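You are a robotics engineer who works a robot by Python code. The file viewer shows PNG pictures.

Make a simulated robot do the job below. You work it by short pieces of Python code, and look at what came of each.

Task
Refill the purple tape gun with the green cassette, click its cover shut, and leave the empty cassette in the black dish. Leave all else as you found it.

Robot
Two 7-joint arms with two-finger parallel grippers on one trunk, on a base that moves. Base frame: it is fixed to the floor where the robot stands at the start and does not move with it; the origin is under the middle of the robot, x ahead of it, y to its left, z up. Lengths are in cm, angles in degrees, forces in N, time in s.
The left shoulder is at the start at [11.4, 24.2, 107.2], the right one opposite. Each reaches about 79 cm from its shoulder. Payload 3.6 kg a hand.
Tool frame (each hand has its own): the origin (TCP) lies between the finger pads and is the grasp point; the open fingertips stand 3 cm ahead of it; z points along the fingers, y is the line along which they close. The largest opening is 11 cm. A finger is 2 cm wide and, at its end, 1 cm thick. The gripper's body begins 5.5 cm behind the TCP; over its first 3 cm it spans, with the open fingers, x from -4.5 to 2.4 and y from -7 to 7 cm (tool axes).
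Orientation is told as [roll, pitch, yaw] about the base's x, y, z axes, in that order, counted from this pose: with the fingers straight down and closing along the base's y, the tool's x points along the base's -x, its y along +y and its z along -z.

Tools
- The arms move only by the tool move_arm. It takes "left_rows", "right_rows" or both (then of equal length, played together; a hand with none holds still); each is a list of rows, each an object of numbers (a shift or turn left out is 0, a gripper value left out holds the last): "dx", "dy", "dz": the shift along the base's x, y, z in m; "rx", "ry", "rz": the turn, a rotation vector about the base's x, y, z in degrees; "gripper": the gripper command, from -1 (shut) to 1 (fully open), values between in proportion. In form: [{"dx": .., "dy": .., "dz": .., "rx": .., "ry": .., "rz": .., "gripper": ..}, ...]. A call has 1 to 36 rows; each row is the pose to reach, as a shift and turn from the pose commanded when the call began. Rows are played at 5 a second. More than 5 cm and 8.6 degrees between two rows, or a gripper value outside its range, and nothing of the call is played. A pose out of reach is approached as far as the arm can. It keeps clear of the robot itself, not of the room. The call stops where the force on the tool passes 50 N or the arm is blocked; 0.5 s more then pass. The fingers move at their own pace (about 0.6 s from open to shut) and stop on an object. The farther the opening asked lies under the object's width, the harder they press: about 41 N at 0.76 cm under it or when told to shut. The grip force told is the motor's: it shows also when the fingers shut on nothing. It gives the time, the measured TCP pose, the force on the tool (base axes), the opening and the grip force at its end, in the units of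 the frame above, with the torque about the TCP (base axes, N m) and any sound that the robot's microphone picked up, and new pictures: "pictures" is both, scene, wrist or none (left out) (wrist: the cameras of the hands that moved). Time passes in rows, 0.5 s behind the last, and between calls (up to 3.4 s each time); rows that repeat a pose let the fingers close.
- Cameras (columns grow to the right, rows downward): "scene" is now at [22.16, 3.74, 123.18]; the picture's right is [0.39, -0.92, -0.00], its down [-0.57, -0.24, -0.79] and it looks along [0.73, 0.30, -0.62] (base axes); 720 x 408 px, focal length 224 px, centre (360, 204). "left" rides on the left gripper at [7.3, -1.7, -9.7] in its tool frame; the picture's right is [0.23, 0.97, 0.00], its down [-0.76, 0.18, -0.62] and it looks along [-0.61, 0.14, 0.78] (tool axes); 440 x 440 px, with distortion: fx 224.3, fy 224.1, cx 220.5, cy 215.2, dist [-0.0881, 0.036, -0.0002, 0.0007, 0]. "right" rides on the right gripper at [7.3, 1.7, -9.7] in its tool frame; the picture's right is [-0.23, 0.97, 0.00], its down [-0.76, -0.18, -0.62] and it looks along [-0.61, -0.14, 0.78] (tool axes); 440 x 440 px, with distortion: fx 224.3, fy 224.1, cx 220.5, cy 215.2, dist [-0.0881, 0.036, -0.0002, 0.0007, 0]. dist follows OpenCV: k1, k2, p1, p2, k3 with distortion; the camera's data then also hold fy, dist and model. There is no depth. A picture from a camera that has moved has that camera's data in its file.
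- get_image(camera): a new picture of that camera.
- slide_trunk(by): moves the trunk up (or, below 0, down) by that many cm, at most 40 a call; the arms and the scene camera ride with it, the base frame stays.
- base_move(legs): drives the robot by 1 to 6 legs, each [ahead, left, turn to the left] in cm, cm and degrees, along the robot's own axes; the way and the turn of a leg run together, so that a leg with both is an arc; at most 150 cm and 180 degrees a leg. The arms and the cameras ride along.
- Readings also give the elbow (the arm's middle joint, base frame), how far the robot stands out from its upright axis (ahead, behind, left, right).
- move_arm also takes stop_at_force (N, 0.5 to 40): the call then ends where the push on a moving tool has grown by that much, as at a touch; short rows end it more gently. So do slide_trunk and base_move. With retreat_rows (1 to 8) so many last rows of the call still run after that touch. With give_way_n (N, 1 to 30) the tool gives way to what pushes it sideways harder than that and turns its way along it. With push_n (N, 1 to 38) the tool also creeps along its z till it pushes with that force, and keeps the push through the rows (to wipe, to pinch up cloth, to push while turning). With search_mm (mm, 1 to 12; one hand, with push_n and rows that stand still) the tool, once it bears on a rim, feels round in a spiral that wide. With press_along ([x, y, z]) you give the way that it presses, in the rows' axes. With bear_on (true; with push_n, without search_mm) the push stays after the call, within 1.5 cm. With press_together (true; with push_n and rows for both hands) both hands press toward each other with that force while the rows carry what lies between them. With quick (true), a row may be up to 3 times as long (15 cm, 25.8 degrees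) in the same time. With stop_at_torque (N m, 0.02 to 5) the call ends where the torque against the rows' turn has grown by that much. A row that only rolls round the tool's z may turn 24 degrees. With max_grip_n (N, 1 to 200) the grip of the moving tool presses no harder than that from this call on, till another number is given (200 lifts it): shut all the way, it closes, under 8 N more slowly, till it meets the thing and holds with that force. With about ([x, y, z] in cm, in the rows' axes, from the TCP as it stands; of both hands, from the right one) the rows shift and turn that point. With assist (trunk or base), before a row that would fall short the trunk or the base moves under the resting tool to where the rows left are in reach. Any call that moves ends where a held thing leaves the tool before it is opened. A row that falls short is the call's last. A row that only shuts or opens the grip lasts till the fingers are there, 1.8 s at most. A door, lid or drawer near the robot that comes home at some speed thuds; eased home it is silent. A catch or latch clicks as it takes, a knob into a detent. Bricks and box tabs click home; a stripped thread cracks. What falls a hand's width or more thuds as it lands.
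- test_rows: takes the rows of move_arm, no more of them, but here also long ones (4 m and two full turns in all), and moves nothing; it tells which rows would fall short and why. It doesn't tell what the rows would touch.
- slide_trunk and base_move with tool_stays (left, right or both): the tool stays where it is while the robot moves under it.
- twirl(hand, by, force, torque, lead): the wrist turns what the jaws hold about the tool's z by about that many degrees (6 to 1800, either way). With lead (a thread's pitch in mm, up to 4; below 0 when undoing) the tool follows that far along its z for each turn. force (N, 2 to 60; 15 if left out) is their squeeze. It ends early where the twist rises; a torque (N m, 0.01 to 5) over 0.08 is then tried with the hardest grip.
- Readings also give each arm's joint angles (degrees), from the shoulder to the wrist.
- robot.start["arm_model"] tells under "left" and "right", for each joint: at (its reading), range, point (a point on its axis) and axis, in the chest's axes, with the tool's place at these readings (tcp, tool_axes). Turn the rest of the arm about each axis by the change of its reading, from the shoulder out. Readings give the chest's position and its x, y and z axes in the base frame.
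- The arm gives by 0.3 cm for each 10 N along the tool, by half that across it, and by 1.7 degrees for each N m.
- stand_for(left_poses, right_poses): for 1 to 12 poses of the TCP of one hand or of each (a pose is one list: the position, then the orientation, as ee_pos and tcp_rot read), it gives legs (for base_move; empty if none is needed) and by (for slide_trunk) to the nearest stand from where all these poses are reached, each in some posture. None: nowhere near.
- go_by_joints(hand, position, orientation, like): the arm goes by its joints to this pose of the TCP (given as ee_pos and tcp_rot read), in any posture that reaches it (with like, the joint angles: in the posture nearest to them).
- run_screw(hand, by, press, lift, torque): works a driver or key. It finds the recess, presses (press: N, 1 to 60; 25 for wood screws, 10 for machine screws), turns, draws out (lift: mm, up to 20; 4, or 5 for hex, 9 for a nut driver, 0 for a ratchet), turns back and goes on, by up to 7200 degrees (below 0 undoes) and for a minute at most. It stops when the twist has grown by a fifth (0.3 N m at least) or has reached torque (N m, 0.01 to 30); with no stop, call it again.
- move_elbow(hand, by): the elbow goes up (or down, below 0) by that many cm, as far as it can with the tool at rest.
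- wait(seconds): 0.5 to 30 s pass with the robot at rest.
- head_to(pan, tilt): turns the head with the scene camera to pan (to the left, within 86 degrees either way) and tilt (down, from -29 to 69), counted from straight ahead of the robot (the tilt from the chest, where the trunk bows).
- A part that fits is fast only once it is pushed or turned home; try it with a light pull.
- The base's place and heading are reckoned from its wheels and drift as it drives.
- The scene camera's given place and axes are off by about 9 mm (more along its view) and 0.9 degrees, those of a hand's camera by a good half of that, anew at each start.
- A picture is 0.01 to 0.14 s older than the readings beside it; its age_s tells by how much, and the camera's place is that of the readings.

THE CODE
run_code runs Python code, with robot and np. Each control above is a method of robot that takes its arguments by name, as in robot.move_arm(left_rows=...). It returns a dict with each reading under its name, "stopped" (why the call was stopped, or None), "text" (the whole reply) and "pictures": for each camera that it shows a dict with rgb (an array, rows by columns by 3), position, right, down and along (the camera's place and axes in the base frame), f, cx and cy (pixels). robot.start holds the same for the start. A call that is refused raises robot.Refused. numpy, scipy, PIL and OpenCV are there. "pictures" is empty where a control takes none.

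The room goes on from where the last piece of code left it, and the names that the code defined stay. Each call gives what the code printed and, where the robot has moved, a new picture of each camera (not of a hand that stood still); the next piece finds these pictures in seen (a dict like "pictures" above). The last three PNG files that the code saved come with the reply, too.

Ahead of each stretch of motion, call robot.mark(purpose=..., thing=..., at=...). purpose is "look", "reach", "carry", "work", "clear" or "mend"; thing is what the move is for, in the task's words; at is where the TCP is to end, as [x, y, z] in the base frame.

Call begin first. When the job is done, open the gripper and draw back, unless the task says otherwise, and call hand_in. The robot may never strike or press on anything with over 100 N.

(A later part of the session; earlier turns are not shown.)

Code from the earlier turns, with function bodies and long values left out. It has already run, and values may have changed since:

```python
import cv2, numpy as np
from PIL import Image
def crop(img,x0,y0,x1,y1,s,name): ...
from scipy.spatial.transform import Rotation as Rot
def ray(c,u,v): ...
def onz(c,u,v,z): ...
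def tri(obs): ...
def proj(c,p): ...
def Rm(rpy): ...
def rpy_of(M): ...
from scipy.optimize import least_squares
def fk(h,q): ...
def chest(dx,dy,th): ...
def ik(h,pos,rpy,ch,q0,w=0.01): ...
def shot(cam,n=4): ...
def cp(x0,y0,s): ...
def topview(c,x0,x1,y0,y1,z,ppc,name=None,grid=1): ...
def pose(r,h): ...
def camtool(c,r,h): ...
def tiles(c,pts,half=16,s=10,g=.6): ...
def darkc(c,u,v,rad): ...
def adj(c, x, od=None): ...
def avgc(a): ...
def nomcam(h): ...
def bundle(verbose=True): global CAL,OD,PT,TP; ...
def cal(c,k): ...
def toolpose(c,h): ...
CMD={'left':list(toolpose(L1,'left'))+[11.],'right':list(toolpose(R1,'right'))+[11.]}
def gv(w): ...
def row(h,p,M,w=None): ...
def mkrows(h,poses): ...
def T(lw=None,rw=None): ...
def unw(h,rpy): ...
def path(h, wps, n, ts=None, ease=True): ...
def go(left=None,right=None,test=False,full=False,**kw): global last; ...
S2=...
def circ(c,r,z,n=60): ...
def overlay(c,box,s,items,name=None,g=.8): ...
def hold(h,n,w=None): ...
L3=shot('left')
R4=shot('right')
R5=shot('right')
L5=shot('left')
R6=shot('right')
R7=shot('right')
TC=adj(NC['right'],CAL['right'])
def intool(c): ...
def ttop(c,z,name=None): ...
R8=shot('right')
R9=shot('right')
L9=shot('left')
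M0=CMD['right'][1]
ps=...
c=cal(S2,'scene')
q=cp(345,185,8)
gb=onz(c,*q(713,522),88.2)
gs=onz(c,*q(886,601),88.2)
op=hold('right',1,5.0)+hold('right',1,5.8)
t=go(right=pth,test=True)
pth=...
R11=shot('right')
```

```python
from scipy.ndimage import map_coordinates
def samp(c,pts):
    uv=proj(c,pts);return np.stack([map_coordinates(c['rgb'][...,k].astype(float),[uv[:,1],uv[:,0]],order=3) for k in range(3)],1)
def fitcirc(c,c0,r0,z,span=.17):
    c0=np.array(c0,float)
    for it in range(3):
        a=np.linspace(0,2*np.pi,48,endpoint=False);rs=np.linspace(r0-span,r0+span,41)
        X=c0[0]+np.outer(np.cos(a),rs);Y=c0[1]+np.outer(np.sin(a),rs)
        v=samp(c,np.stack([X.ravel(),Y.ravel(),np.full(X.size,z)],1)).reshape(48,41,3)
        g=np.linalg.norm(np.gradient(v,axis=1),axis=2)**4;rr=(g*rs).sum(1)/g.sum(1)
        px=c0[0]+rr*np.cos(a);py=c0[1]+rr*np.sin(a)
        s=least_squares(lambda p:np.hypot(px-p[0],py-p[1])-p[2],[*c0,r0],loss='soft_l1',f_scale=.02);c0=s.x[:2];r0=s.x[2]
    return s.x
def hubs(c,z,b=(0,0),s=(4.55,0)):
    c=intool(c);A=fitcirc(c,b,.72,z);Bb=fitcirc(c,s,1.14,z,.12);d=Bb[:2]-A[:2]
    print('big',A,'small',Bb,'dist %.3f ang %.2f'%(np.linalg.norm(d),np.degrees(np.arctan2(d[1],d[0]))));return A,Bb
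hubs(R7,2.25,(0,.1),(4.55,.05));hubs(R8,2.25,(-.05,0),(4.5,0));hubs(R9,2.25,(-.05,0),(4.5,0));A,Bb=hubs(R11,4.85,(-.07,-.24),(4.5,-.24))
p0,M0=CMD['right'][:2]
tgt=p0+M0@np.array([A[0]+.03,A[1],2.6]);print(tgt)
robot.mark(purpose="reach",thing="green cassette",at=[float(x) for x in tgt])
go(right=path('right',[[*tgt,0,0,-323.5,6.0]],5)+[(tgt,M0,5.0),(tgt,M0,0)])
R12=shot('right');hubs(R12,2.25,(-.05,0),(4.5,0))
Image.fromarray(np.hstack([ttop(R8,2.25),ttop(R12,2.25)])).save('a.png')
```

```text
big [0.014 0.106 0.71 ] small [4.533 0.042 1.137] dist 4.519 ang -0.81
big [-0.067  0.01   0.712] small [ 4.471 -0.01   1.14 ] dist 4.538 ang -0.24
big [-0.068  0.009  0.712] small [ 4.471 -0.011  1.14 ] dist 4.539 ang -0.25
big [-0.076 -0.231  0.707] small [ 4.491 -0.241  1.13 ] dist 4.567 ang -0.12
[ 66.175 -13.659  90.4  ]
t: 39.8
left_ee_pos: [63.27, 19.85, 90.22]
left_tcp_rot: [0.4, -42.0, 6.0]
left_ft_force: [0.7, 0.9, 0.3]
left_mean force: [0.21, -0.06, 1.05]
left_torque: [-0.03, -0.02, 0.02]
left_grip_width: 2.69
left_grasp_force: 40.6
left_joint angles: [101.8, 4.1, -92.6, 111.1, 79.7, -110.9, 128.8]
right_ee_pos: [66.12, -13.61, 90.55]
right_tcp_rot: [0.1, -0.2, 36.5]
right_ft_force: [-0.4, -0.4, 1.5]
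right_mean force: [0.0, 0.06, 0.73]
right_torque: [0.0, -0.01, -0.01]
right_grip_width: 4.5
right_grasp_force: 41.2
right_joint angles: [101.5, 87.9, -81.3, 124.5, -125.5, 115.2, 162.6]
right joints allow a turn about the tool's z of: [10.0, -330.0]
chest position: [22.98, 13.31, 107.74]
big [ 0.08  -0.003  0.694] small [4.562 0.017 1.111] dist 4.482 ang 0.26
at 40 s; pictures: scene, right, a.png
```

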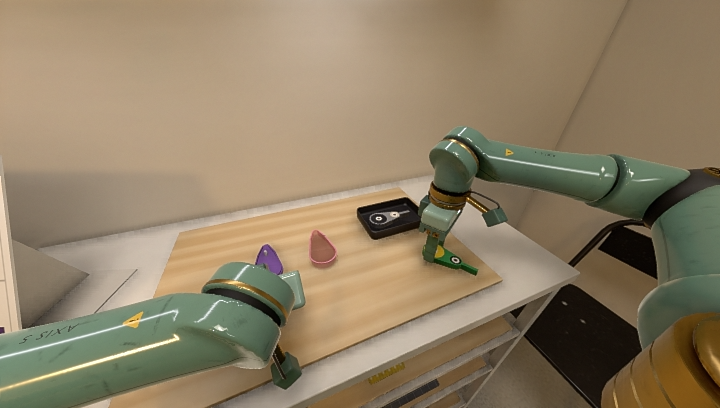

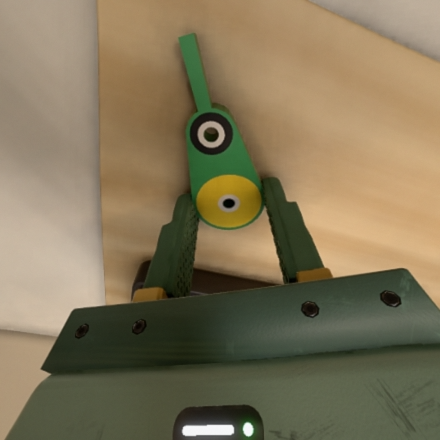

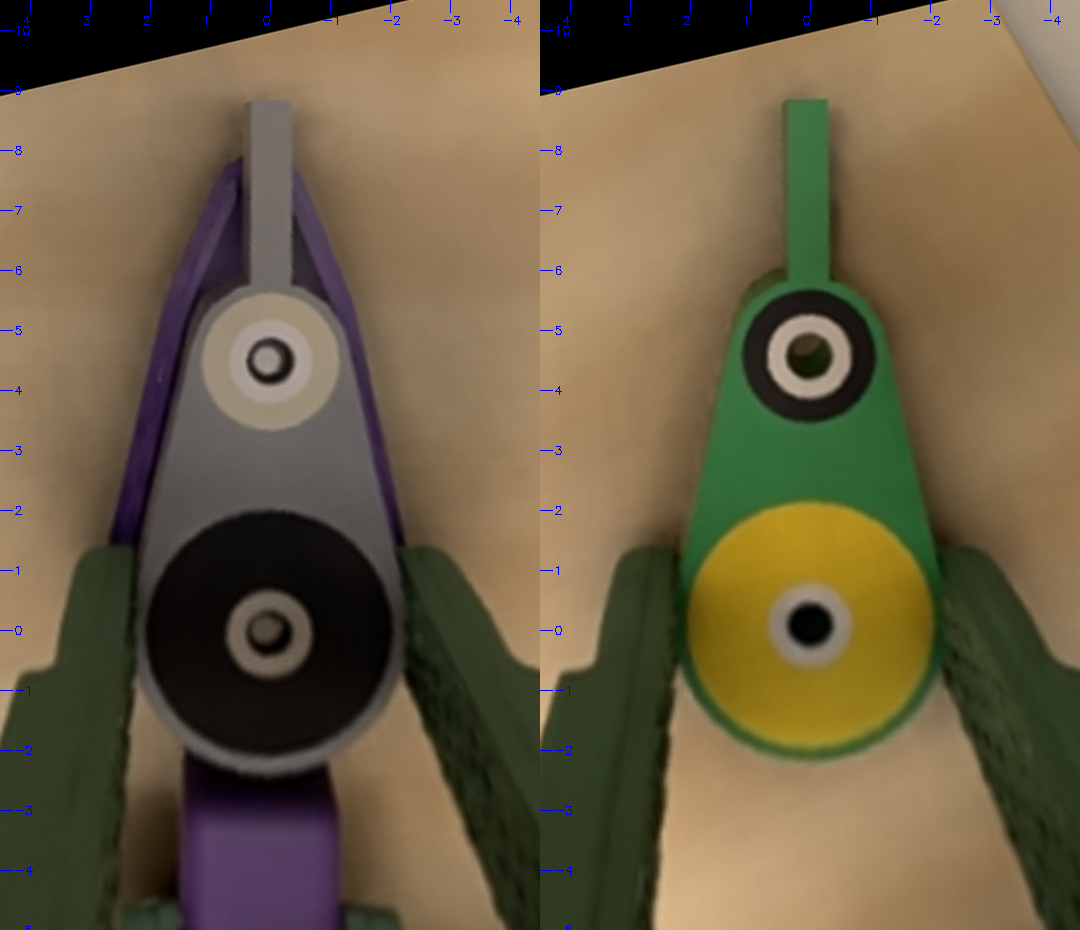

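```python
robot.mark(purpose="carry",thing="green cassette",at=[70.7,20.76,91.1])
pth=path('right',[[66.3,-13.2,93,0,0,-318,0],[70,0,96,0,0,-255,0],[71.3,15,95.5,0,0,-190,0],[70.7,20.72,93.0,0,0,-174.2,0]],23,ts=[.12,.47,.84,1])
t=go(right=pth,test=True)
if 'every row' in t: go(right=pth)
R13=shot('right');L13=shot('left');hubs(R13,2.39)
print(toolpose(R13,'right')[0])
Image.fromarray(np.hstack([ttop(R7,3.3),ttop(R13,5.35)])).save('a.png')
Image.fromarray(np.hstack([overlay(c,(170,180,250,270),6,[]) for c in(L5,L9,L13)])).save('b.png')
```

```text
right_rows 23 2.3233067227397117 10.030691381712046
every row is in reach
Traceback (most recent call last):
  File "code29", line 5, in <module>
    if 'every row' in t: go(right=pth)
                         ~~^^^^^^^^^^^
  File "code15", line 27, in go
    r=robot.move_arm(**kw);last=r
Refused: row 7 steps farther than a row can; nothing moved
at 40 s; pictures: scene
```

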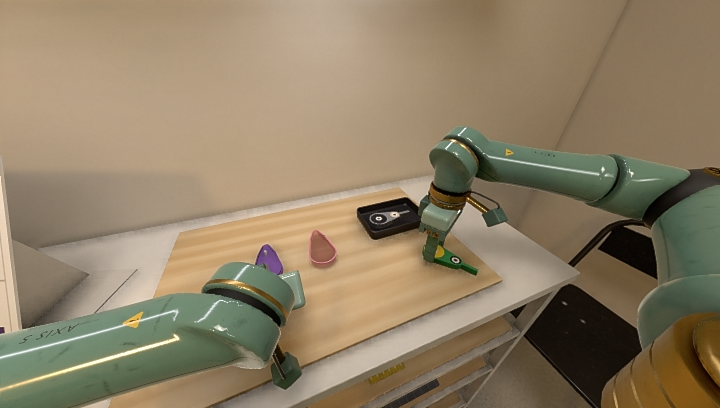

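```python
robot.mark(purpose="carry",thing="green cassette",at=[70.7,20.76,91.1])
pth=path('right',[[66.3,-13.2,93,0,0,-317,0],[70,0,96,0,0,-255,0],[71.3,15,95.5,0,0,-191,0],[70.7,20.72,93.0,0,0,-174.2,0]],27,ts=[.1,.46,.83,1])
t=go(right=pth,test=True)
if 'every row' in t: go(right=pth)
R13=shot('right');L13=shot('left');hubs(R13,2.39)
print(toolpose(R13,'right')[0])
Image.fromarray(np.hstack([ttop(R7,3.3),ttop(R13,5.35)])).save('a.png')
Image.fromarray(np.hstack([overlay(c,(170,180,250,270),6,[]) for c in(L5,L9,L13)])).save('b.png')
```

```text
right_rows 27 1.898460796915306 7.83242071765838
every row is in reach
t: 45.5
left_ee_pos: [63.27, 19.87, 90.22]
left_tcp_rot: [0.3, -42.2, 5.9]
left_ft_force: [-0.6, -0.9, 1.2]
left_torque: [-0.02, -0.02, 0.0]
left_grip_width: 2.69
left_grasp_force: 41.0
left_joint angles: [101.8, 4.1, -92.5, 111.1, 79.7, -110.9, 128.8]
right_ee_pos: [70.73, 20.8, 93.09]
right_tcp_rot: [0.2, 0.0, -174.2]
right_ft_force: [-0.7, 0.4, -0.1]
right_torque: [-0.01, 0.02, -0.01]
right_grip_width: 4.5
right_grasp_force: 40.4
right_joint angles: [113.2, 23.8, -92.4, 86.7, -119.1, 111.5, 41.3]
right joints allow a turn about the tool's z of: [150.0, -210.0]
chest position: [23.0, 13.34, 107.75]
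big [-0.02  -0.021  0.704] small [ 4.516 -0.001  1.124] dist 4.536 ang 0.26
[70.833 20.598 93.254]
at 46 s; pictures: scene, right, a.png, b.png
```

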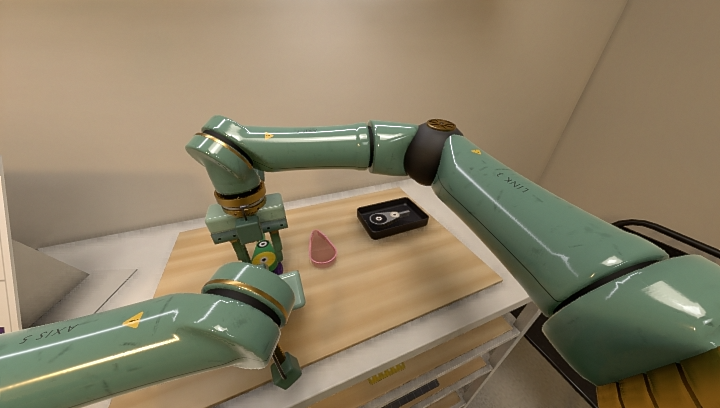

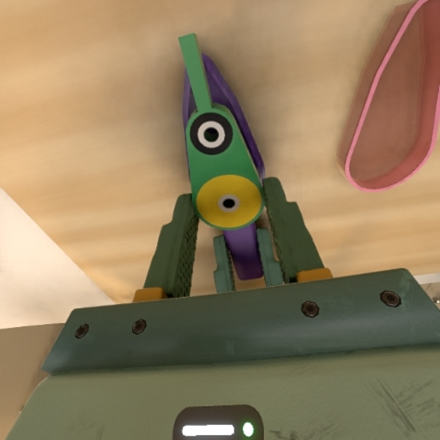

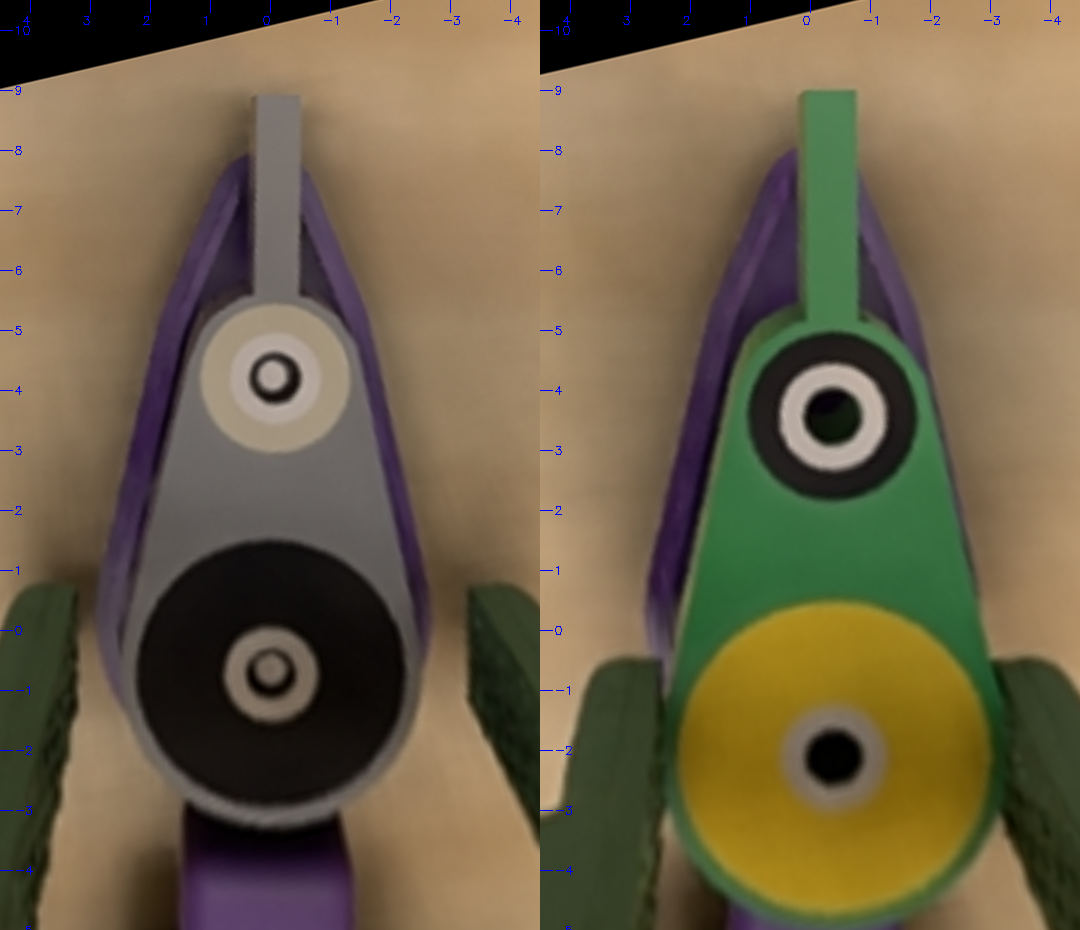

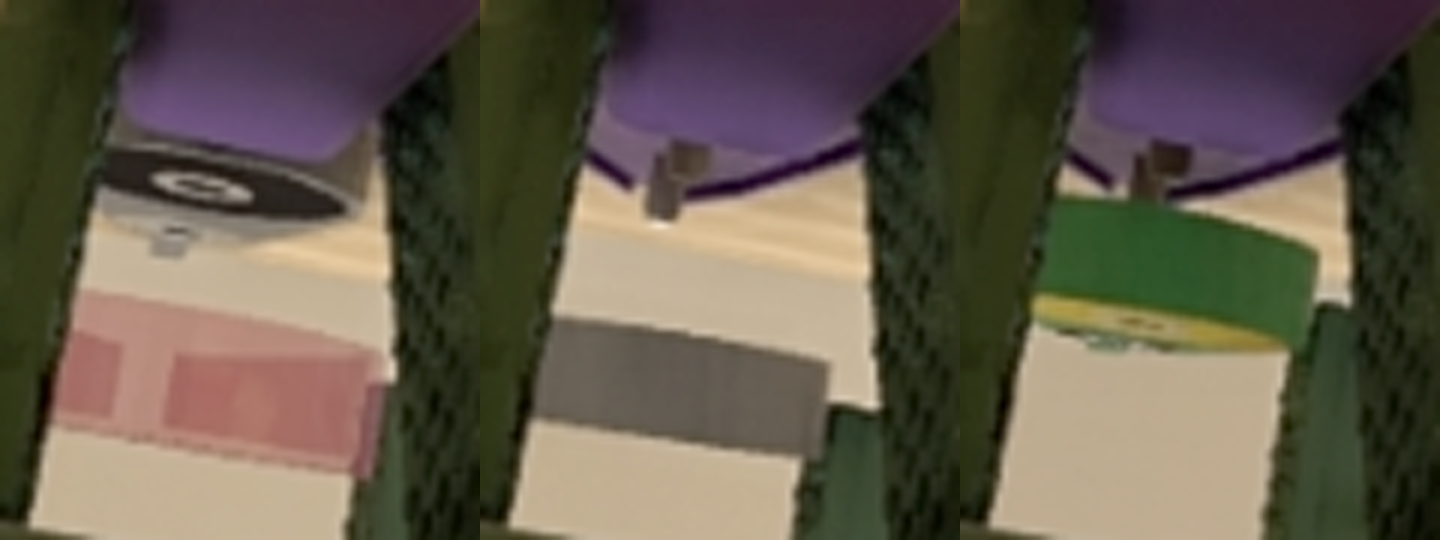

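```python
def edge(c,z,x,y0,y1):
    ys=np.linspace(y0,y1,121);v=samp(intool(c),np.stack([np.full(121,x),ys,np.full(121,z)],1))
    f=(v[:,2]-v[:,1]);th=f[:8].mean()*.5+ (f.max())*.5*.6
    i=np.argmax(f>th);return ys[i-1]+(ys[i]-ys[i-1])*(th-f[i-1])/(f[i]-f[i-1])
def plate(c,z):
    for x in(2,3,4,4.7,5.2,6,6.5,7):
        a=edge(c,z,x,3.2,0.3);b=edge(c,z,x,-3.0,-.3);print('  x',x,'L %.2f R %.2f mid %.3f w %.2f'%(a,b,(a+b)/2,a-b))
    for x in(-3.6,-3.9):
        a=edge(c,z-.75,x,1.9,0.3);b=edge(c,z-.75,x,-1.9,-.3);print('  handle',x,'L %.2f R %.2f mid %.3f w %.2f'%(a,b,(a+b)/2,a-b))
for n,c,z in(('R7',R7,3.55),('R8',R8,3.55),('R13',R13,5.6)): print(n);plate(c,z)
for c in(R4,R7,R8):
    z=2.25 if c is R4 else 2.4
    print(fitcirc(intool(c),(0,.05),.22,z,.1),fitcirc(intool(c),(4.5,.03),.22,z,.1))
Image.fromarray(np.hstack([topview(intool(R7),-10,0,-4,4,2.55,70),topview(intool(R13),-10,0,-4,4,4.6,70)])).save('a.png')
Image.fromarray(np.hstack([topview(intool(R7),-5,9,6,16,2.45,60),topview(intool(R13),-5,9,6,16,4.5,60)])).save('b.png')
```

```text
R7
  x 2 L 2.60 R -2.45 mid 0.072 w 5.05
  x 3 L 2.37 R -2.21 mid 0.080 w 4.59
  x 4 L 2.14 R -2.00 mid 0.072 w 4.14
  x 4.7 L 1.99 R -1.85 mid 0.072 w 3.84
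  x 5.2 L 1.86 R -1.73 mid 0.065 w 3.59
  x 6 L 1.54 R -1.41 mid 0.066 w 2.94
  x 6.5 L 1.33 R -1.21 mid 0.064 w 2.54
  x 7 L 1.11 R -0.99 mid 0.061 w 2.10
  handle -3.6 L 1.50 R -1.30 mid 0.099 w 2.80
  handle -3.9 L 1.52 R -1.33 mid 0.091 w 2.85
R8
  x 2 L 2.57 R -2.45 mid 0.061 w 5.02
  x 3 L 2.34 R -2.22 mid 0.058 w 4.56
  x 4 L 2.11 R -2.00 mid 0.054 w 4.12
  x 4.7 L 1.94 R -1.86 mid 0.040 w 3.79
  x 5.2 L 1.82 R -1.73 mid 0.043 w 3.55
  x 6 L 1.48 R -1.40 mid 0.042 w 2.88
  x 6.5 L 1.27 R -1.21 mid 0.032 w 2.48
  x 7 L 1.06 R -1.00 mid 0.032 w 2.05
  handle -3.6 L 1.48 R -1.29 mid 0.097 w 2.77
  handle -3.9 L 1.50 R -1.33 mid 0.083 w 2.83
R13
  x 2 L 2.48 R -2.65 mid -0.087 w 5.13
  x 3 L 2.24 R -2.41 mid -0.084 w 4.65
  x 4 L 2.02 R -2.19 mid -0.084 w 4.20
  x 4.7 L 1.86 R -2.01 mid -0.078 w 3.87
  x 5.2 L 1.73 R -1.89 mid -0.080 w 3.62
  x 6 L 1.43 R -1.59 mid -0.082 w 3.02
  x 6.5 L 1.21 R -1.38 mid -0.085 w 2.58
  x 7 L 0.99 R -1.19 mid -0.099 w 2.18
  handle -3.6 L 1.96 R -3.37 mid -0.703 w 5.34
  handle -3.9 L 1.97 R -2.14 mid -0.085 w 4.12
[0.092 0.012 0.263] [4.519 0.043 0.321]
[0.02  0.093 0.267] [4.532 0.08  0.236]
[-0.044  0.063  0.291] [4.476 0.073 0.274]
at 46 s; pictures: a.png, b.png
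```

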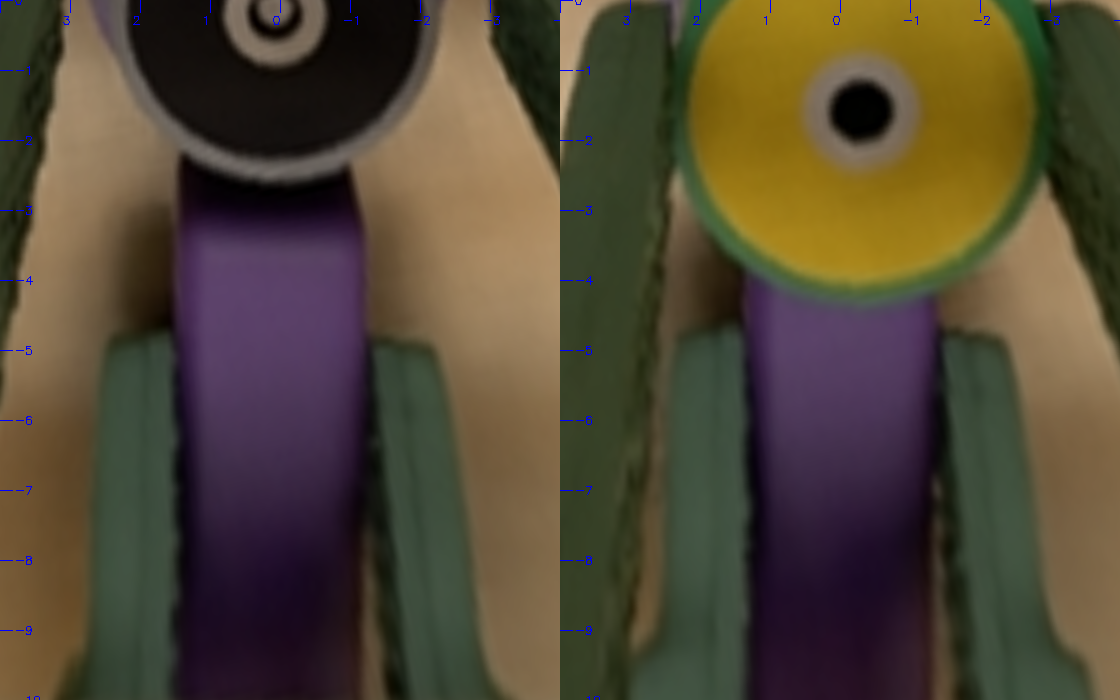

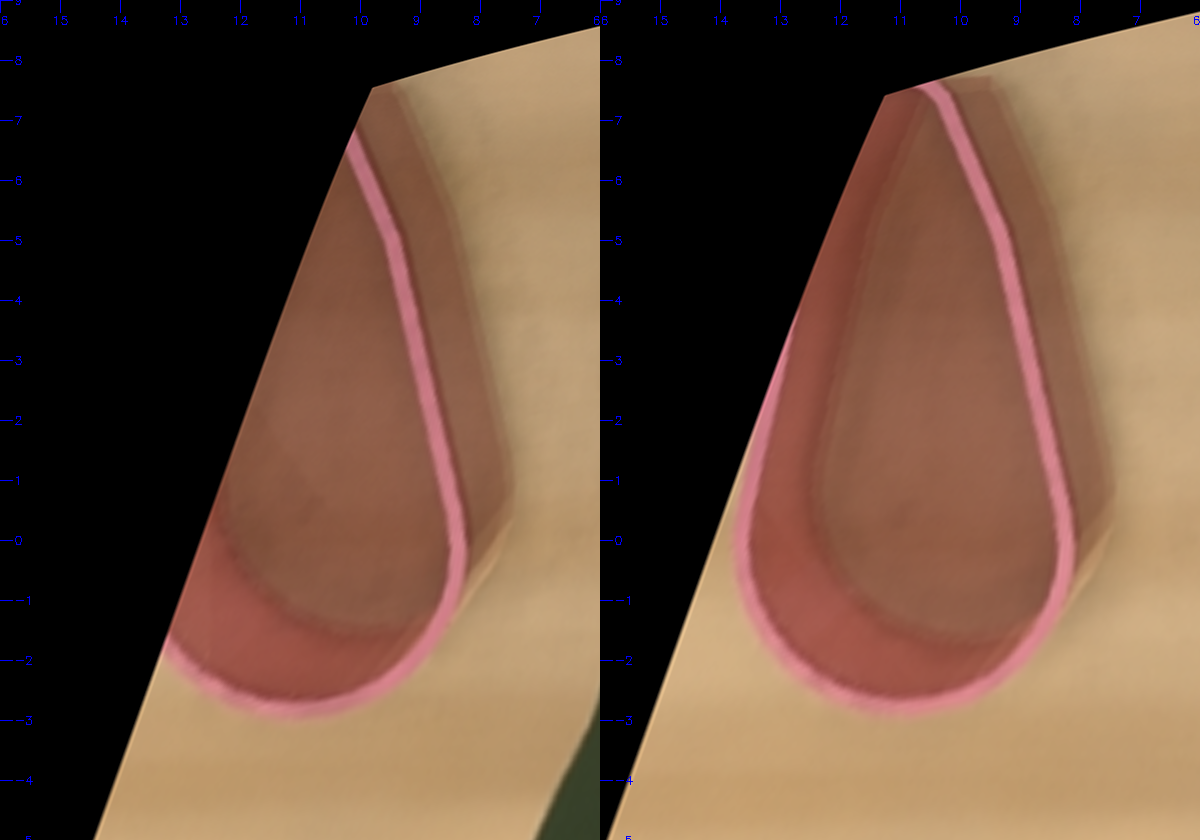

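```python
robot.mark(purpose="carry",thing="green cassette",at=[70.73,20.78,91.05])
M0=CMD['right'][1]
r=go(right=[(np.array([70.73,20.78,z]),M0,0) for z in(92.75,92.55,92.38,92.22,92.05,91.85,91.65,91.45,91.3,91.15,91.05)],stop_at_force=5)
R14=shot('right');L14=shot('left');hubs(R14,2.39)
Image.fromarray(np.hstack([ttop(R8,2.25),ttop(R14,2.39)])).save('a.png')
Image.fromarray(np.hstack([overlay(c,(170,180,250,250),8,[]) for c in(L5,L14)])).save('b.png')
```

```text
t: 47.9
left_ee_pos: [63.27, 19.87, 90.22]
left_tcp_rot: [0.2, -42.2, 6.0]
left_ft_force: [1.0, 0.9, 1.0]
left_torque: [-0.17, -0.03, 0.01]
left_grip_width: 2.69
left_grasp_force: 40.9
left_joint angles: [101.7, 4.2, -92.5, 111.1, 79.6, -110.8, 128.7]
right_ee_pos: [70.85, 20.8, 91.21]
right_tcp_rot: [0.0, 0.1, -174.2]
right_ft_force: [1.1, 1.1, 3.7]
right_torque: [0.05, 0.04, -0.03]
right_grip_width: 4.5
right_grasp_force: 41.2
right_joint angles: [110.9, 23.9, -92.7, 87.0, -120.1, 109.3, 42.6]
right joints allow a turn about the tool's z of: [150.0, -220.0]
chest position: [22.98, 13.33, 107.76]
big [-0.021 -0.023  0.704] small [ 4.516 -0.     1.124] dist 4.536 ang 0.28
at 48 s; pictures: scene, right, a.png, b.png
```

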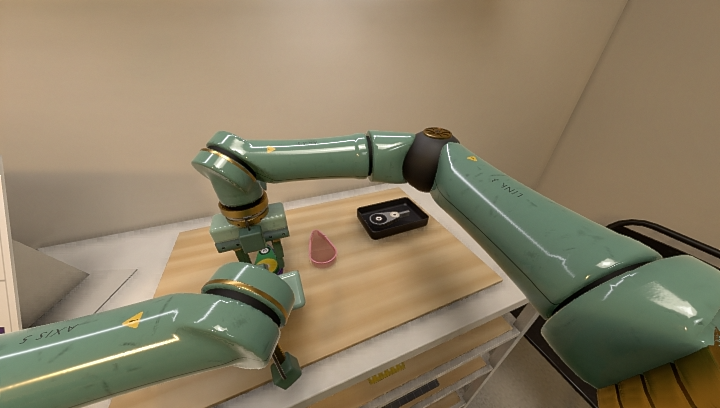

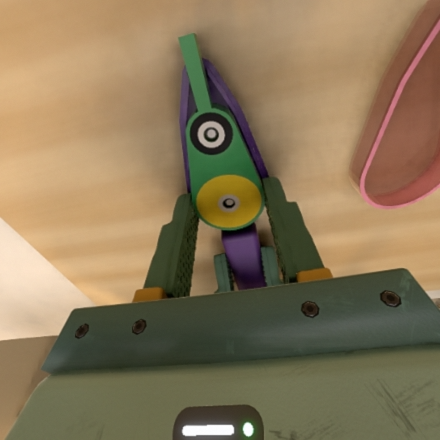

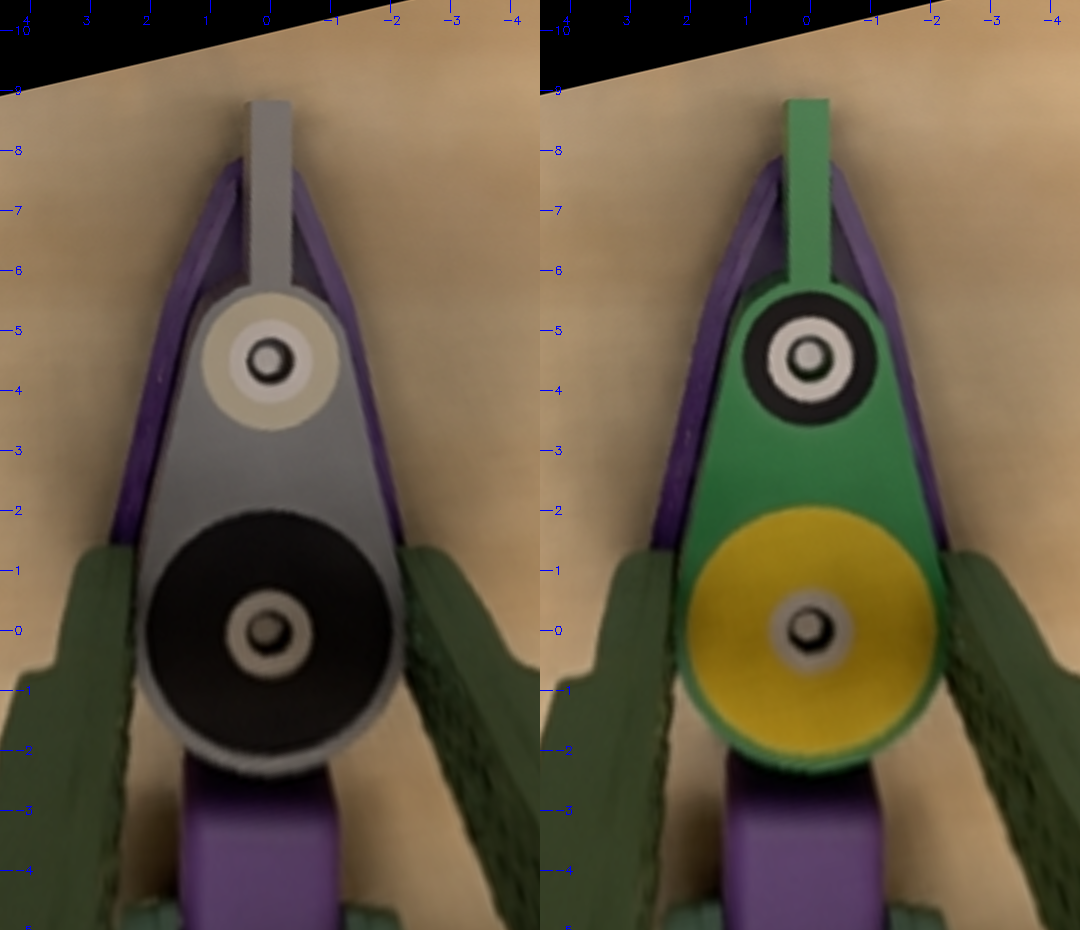

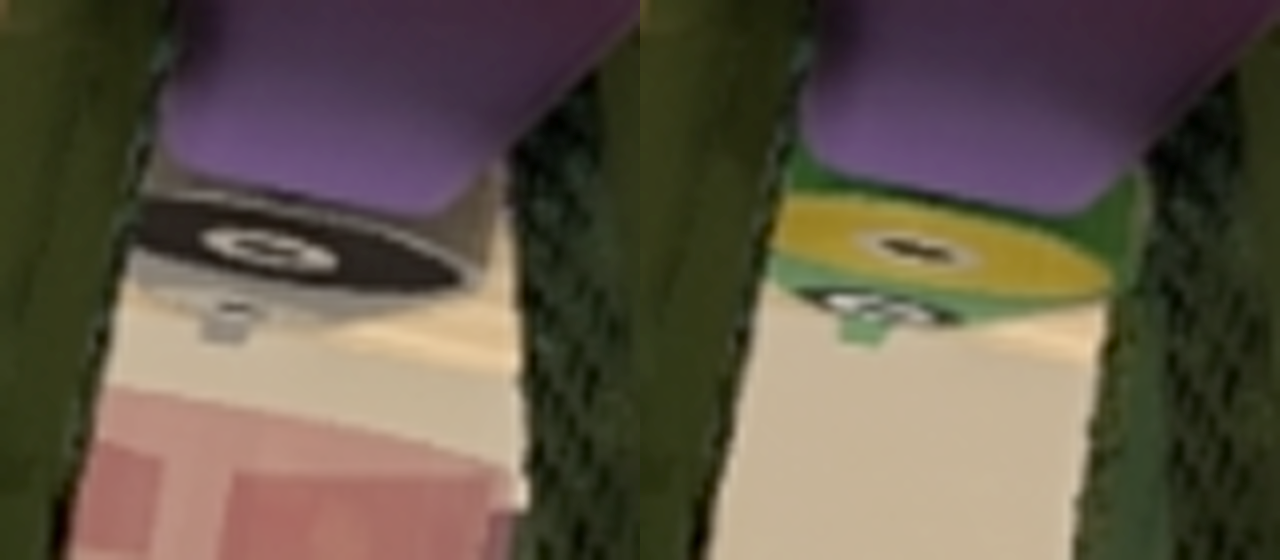

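```python
robot.mark(purpose="work",thing="green cassette",at=[70.73,20.78,91.05])
p0,M0=CMD['right'][:2]
go(right=[(p0+[0,0,-d],M0,0) for d in(.12,.22)])
robot.mark(purpose="reach",thing="cover",at=[71.45,9.5,90.2])
op=[(p0+[0,0,.03],M0,0),(p0+[0,0,.05],M0,5.0),(p0+[0,0,.05],M0,6.0)]
sv=list(CMD['right']);CMD['right']=[p0+[0,0,.05],M0,6.0]
pth=op+path('right',[[70.73,20.78,93.2,0,0,-174.2,6.8],[71.1,15,94.2,0,0,-174.2,7.3],[71.45,9.55,92.6,0,0,-174.2,7.3],[71.45,9.55,90.2,0,0,-174.2,7.3]],13,ts=[.22,.48,.76,1])
CMD['right']=sv
go(right=pth)
R15=shot('right')
Image.fromarray(np.hstack([ttop(R4,1.7),ttop(R15,1.7)])).save('a.png')
Image.fromarray(np.hstack([overlay(c,(0,95,150,310),4,[],g=.6) for c in(R6,R15)])).save('b.png')
```

```text
t: 48.4
left_ee_pos: [63.27, 19.87, 90.21]
left_tcp_rot: [0.1, -42.1, 6.2]
left_ft_force: [0.9, 0.7, -1.3]
left_torque: [-0.08, -0.1, -0.07]
left_grip_width: 2.69
left_grasp_force: 41.4
left_joint angles: [101.7, 4.2, -92.5, 111.0, 79.6, -110.7, 128.7]
right_ee_pos: [70.82, 20.8, 91.2]
right_tcp_rot: [0.1, 0.1, -174.2]
right_ft_force: [-1.8, -1.0, 8.7]
right_torque: [-0.01, 0.08, 0.03]
right_grip_width: 4.5
right_grasp_force: 41.2
right_joint angles: [110.9, 23.8, -92.7, 86.9, -120.1, 109.3, 42.5]
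right joints allow a turn about the tool's z of: [150.0, -220.0]
chest position: [23.12, 13.45, 107.61]
t: 52.3
left_ee_pos: [63.27, 19.86, 90.22]
left_tcp_rot: [0.4, -42.1, 6.0]
left_ft_force: [-1.1, 0.7, 1.1]
left_torque: [-0.02, 0.01, 0.02]
left_grip_width: 2.69
left_grasp_force: 41.2
left_joint angles: [101.8, 4.1, -92.6, 111.1, 79.7, -110.9, 128.8]
right_ee_pos: [71.37, 9.57, 90.05]
right_tcp_rot: [0.0, -0.2, -174.2]
right_ft_force: [-0.4, -0.3, -0.2]
right_torque: [0.01, 0.05, 0.02]
right_grip_width: 7.18
right_grasp_force: 0.0
right_joint angles: [111.2, 43.7, -94.4, 102.5, -120.4, 108.0, 38.8]
right joints allow a turn about the tool's z of: [160.0, -210.0]
chest position: [23.17, 13.46, 107.59]
at 52 s; pictures: scene, right, a.png, b.png
```

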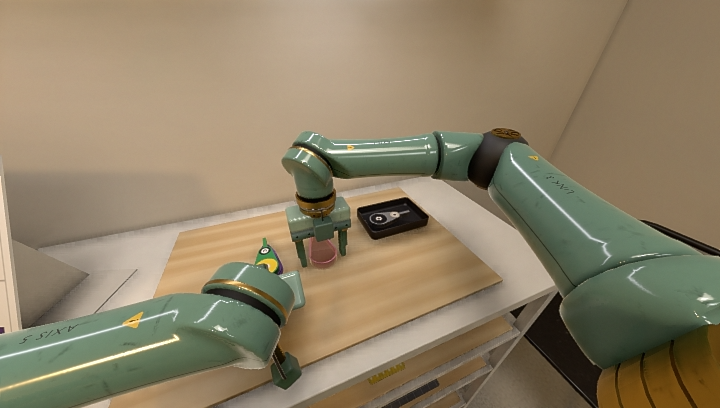

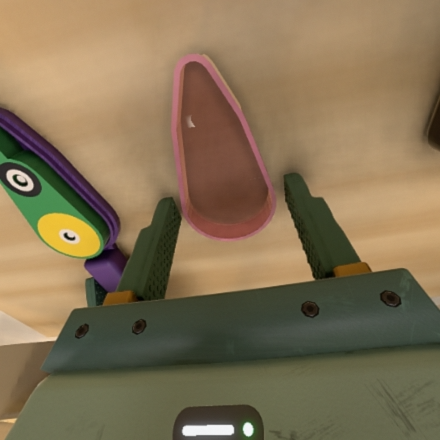

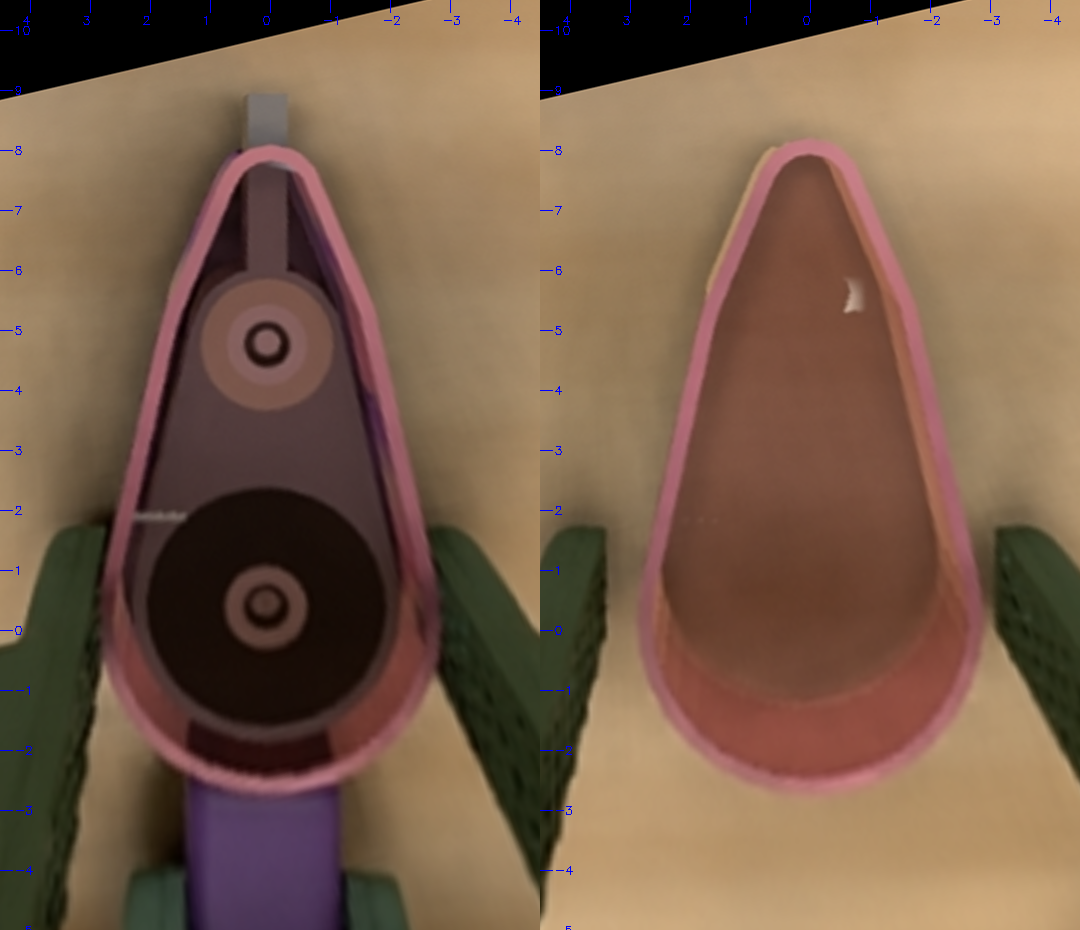

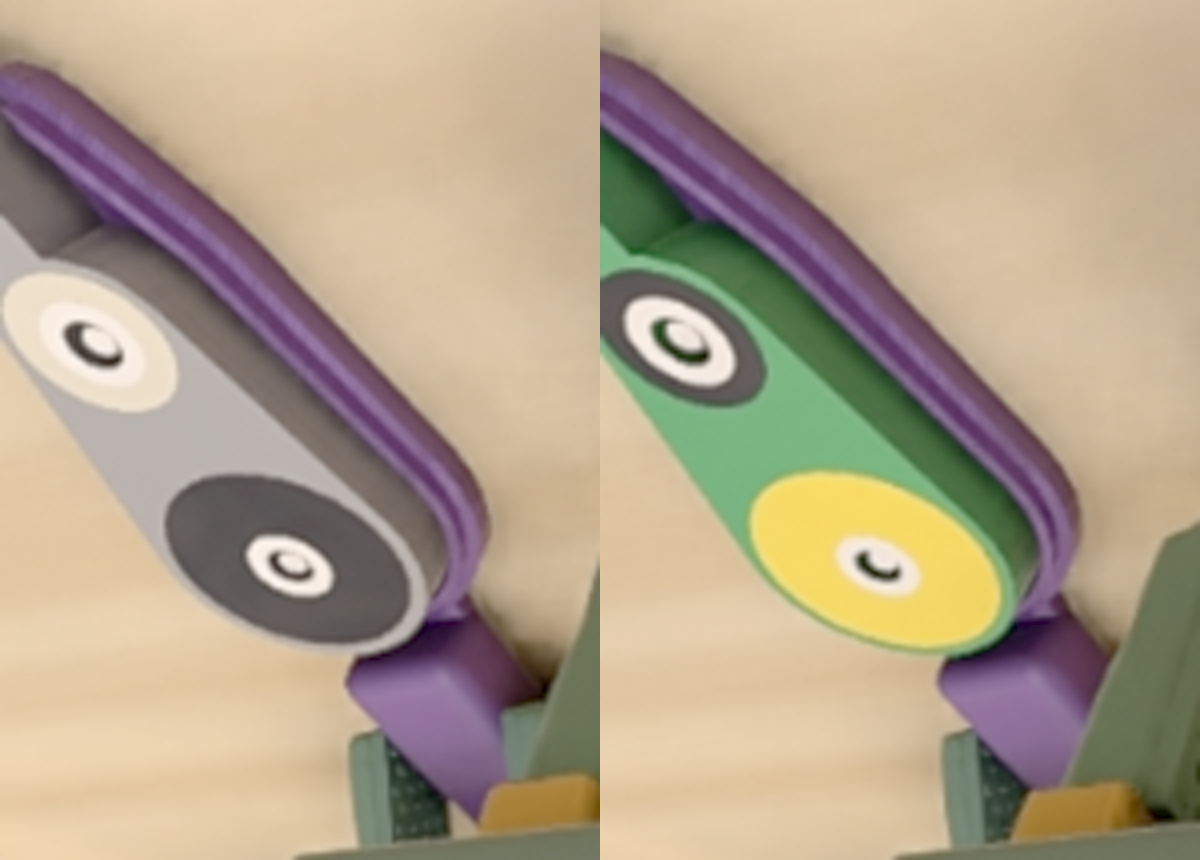

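```python
robot.mark(purpose="carry",thing="cover",at=[70.6,20.76,90.7])
cl=hold('right',1,6.1)+hold('right',1,0);CMD['right'][2]=0
go(right=cl+path('right',[[71.45,9.7,92.4,0,0,-174.2,0],[71.0,15,94.2,0,0,-174.2,0],[70.6,20.5,93.5,0,0,-174.2,0],[70.58,20.74,92.5,0,0,-174.2,0]],12,ts=[.24,.52,.84,1]))
R16=shot('right');L16=shot('left')
def rim(c,z=1.7):
    # centre line of the pink rim, in the tool frame
    c=intool(c);out=[]
    rays=[((0,0),a,2.7) for a in np.radians(np.arange(110,251,10))]+[((7.2,0),a,.78) for a in np.radians(np.arange(-60,61,15))]
    rays+=[((x,0),s*np.pi/2,np.interp(x,[1,5.2,7],[2.55,1.6,.85])) for x in np.arange(2,7,.5) for s in(-1,1)]
    for o,a,r0 in rays:
        rs=np.linspace(r0-.4,r0+.4,81);pts=np.stack([o[0]+rs*np.cos(a),o[1]+rs*np.sin(a),np.full(81,z)],1)
        v=samp(c,pts);f=(v[:,0]-v[:,1])+ .5*(v[:,2]-v[:,1]);w=np.clip(f-.75*f.max(),0,None)
        out.append((pts*w[:,None]).sum(0)/w.sum())
    return np.array(out)
def relrim(a,b):
    A=rim(a);Bq=rim(b);TCp=TC['position']
    ang=np.r_[np.radians(np.arange(110,251,10)),np.radians(np.arange(-60,61,15)),[s*np.radians(77 if x<5.2 else 67) for x in np.arange(2,7,.5) for s in(-1,1)]]
    N=np.stack([np.cos(ang),np.sin(ang)],1)
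    def f(p):
        X=A@Rot.from_euler('z',p[3],degrees=True).as_matrix().T+p[:3]
        X=TCp+(X-TCp)*((1.7-TCp[2])/(X[:,2]-TCp[2]))[:,None]
        return ((X-Bq)[:,:2]*N).sum(1)
    s=least_squares(f,np.zeros(4),loss='soft_l1',f_scale=.02);print('rim shift xyz, turn',s.x,'rms',np.std(s.fun));return s.x
relrim(R4,R5);dc=relrim(R4,R16)
hubs(R4,2.1,(.08,0),(4.62,0));hubs(R16,3.8,(.1,0),(4.65,0))
Image.fromarray(np.hstack([ttop(R4,1.7),ttop(R16,1.7)])).save('a.png')
Image.fromarray(np.hstack([ttop(R4,2.15),ttop(R16,3.85)])).save('b.png')
```

```text
t: 55.8
left_ee_pos: [63.28, 19.86, 90.22]
left_tcp_rot: [0.4, -42.1, 6.0]
left_ft_force: [0.0, -0.2, 0.2]
left_torque: [-0.08, 0.0, 0.03]
left_grip_width: 2.69
left_grasp_force: 40.7
left_joint angles: [101.8, 4.1, -92.5, 111.1, 79.7, -110.9, 128.7]
right_ee_pos: [70.65, 20.77, 92.51]
right_tcp_rot: [0.0, -0.3, -174.2]
right_ft_force: [-0.6, -0.3, 0.6]
right_torque: [0.03, 0.0, -0.04]
right_grip_width: 5.7
right_grasp_force: 41.5
right_joint angles: [112.7, 23.7, -92.7, 86.6, -119.0, 110.8, 41.7]
right joints allow a turn about the tool's z of: [150.0, -210.0]
chest position: [23.17, 13.46, 107.59]
rim shift xyz, turn [-0.002  0.008  0.012 -0.125] rms 0.03357710819486296
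rim shift xyz, turn [ 0.066  0.003 -0.052  0.05 ] rms 0.03351868959744172
big [0.089 0.014 0.709] small [ 4.627 -0.004  1.137] dist 4.538 ang -0.23
big [ 0.059 -0.048  0.702] small [ 4.596 -0.027  1.126] dist 4.536 ang 0.26
at 56 s; pictures: scene, right, a.png, b.png
```

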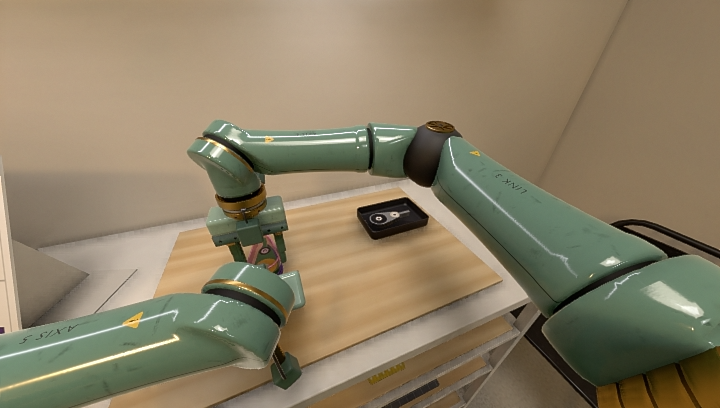

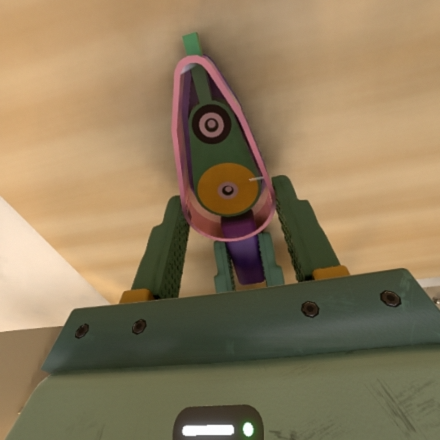

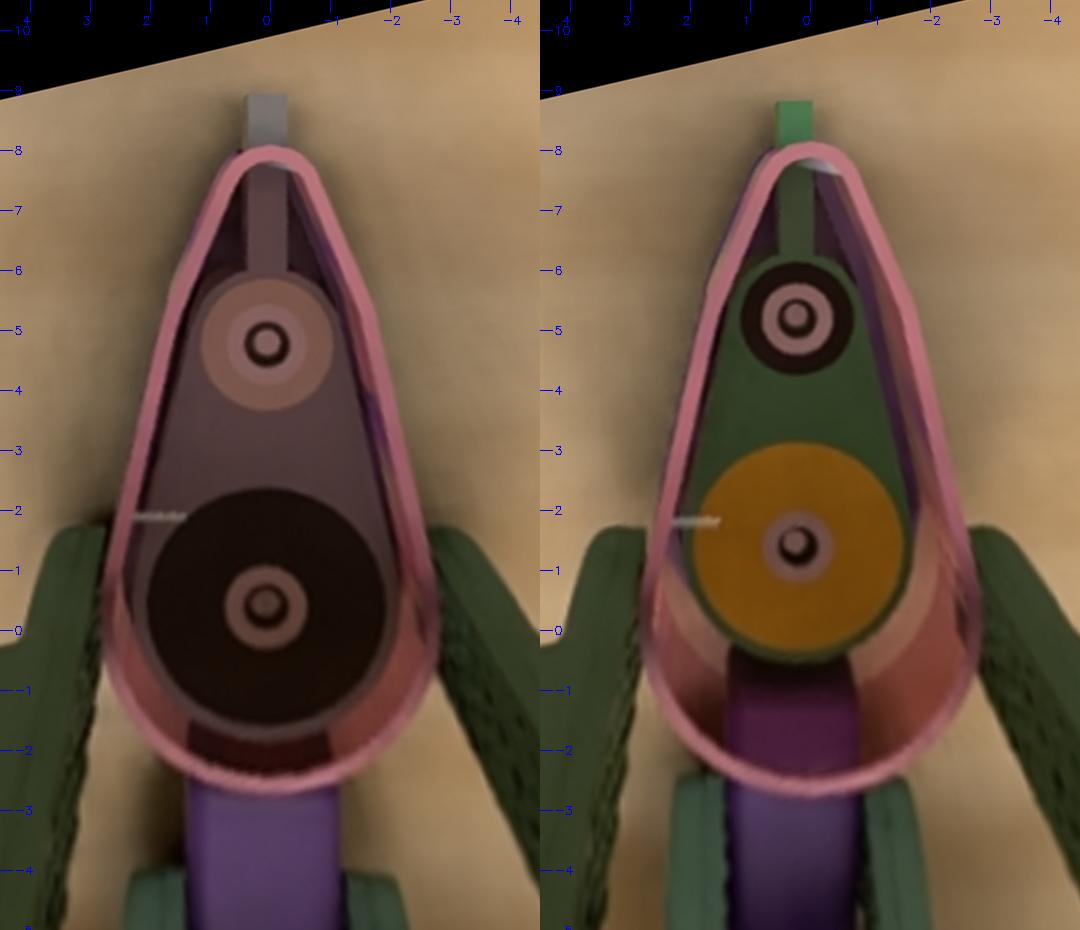

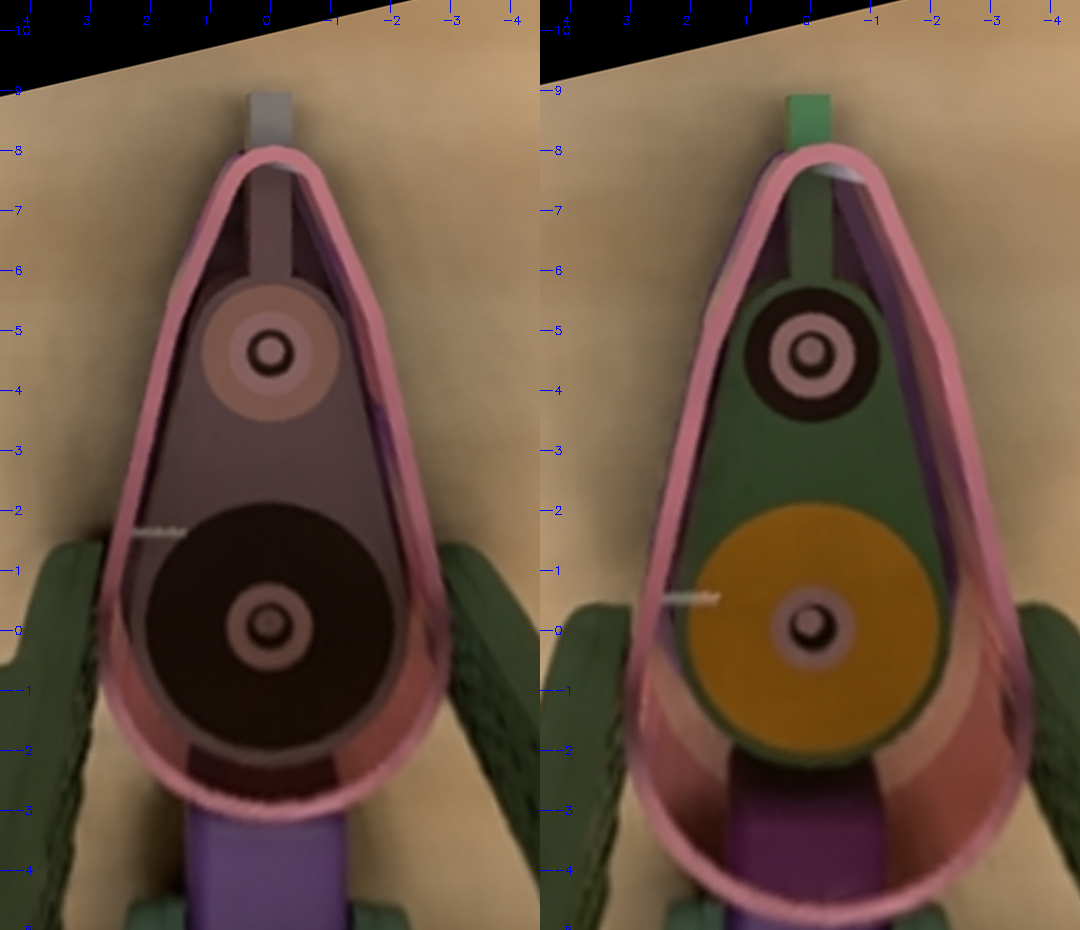

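```python
robot.mark(purpose="carry",thing="cover",at=[70.53,20.74,90.7])
M0=CMD['right'][1]
r=go(right=[(np.array([70.53,20.74,z]),M0,0) for z in(92.2,91.9,91.6,91.35,91.15,91.0,90.85,90.7)],stop_at_force=8)
R17=shot('right');L17=shot('left');relrim(R4,R17);hubs(R17,2.05,(.15,0),(4.68,0))
Image.fromarray(np.hstack([ttop(R4,1.7),ttop(R17,1.65)])).save('a.png')
Image.fromarray(np.hstack([overlay(c,(170,180,250,250),8,[]) for c in(L3,L17)])).save('b.png')
```

```text
t: 57.6
left_ee_pos: [63.27, 19.86, 90.22]
left_tcp_rot: [0.3, -42.1, 6.1]
left_ft_force: [1.2, -0.1, 1.2]
left_torque: [-0.08, 0.06, 0.03]
left_grip_width: 2.69
left_grasp_force: 40.6
left_joint angles: [101.7, 4.2, -92.5, 111.0, 79.6, -110.8, 128.7]
right_ee_pos: [70.51, 20.78, 91.06]
right_tcp_rot: [0.2, 0.1, -174.1]
right_ft_force: [0.7, -1.0, 5.6]
right_torque: [-0.15, -0.1, -0.01]
right_grip_width: 5.7
right_grasp_force: 40.8
right_joint angles: [111.0, 23.8, -93.0, 87.5, -120.0, 109.2, 43.2]
right joints allow a turn about the tool's z of: [150.0, -220.0]
chest position: [23.14, 13.45, 107.6]
rim shift xyz, turn [ 0.059  0.012 -0.09   0.05 ] rms 0.01257030326663089
big [0.219 0.027 0.52 ] small [4.838 0.036 1.101] dist 4.618 ang 0.11
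at 58 s; pictures: scene, right, a.png, b.png
```

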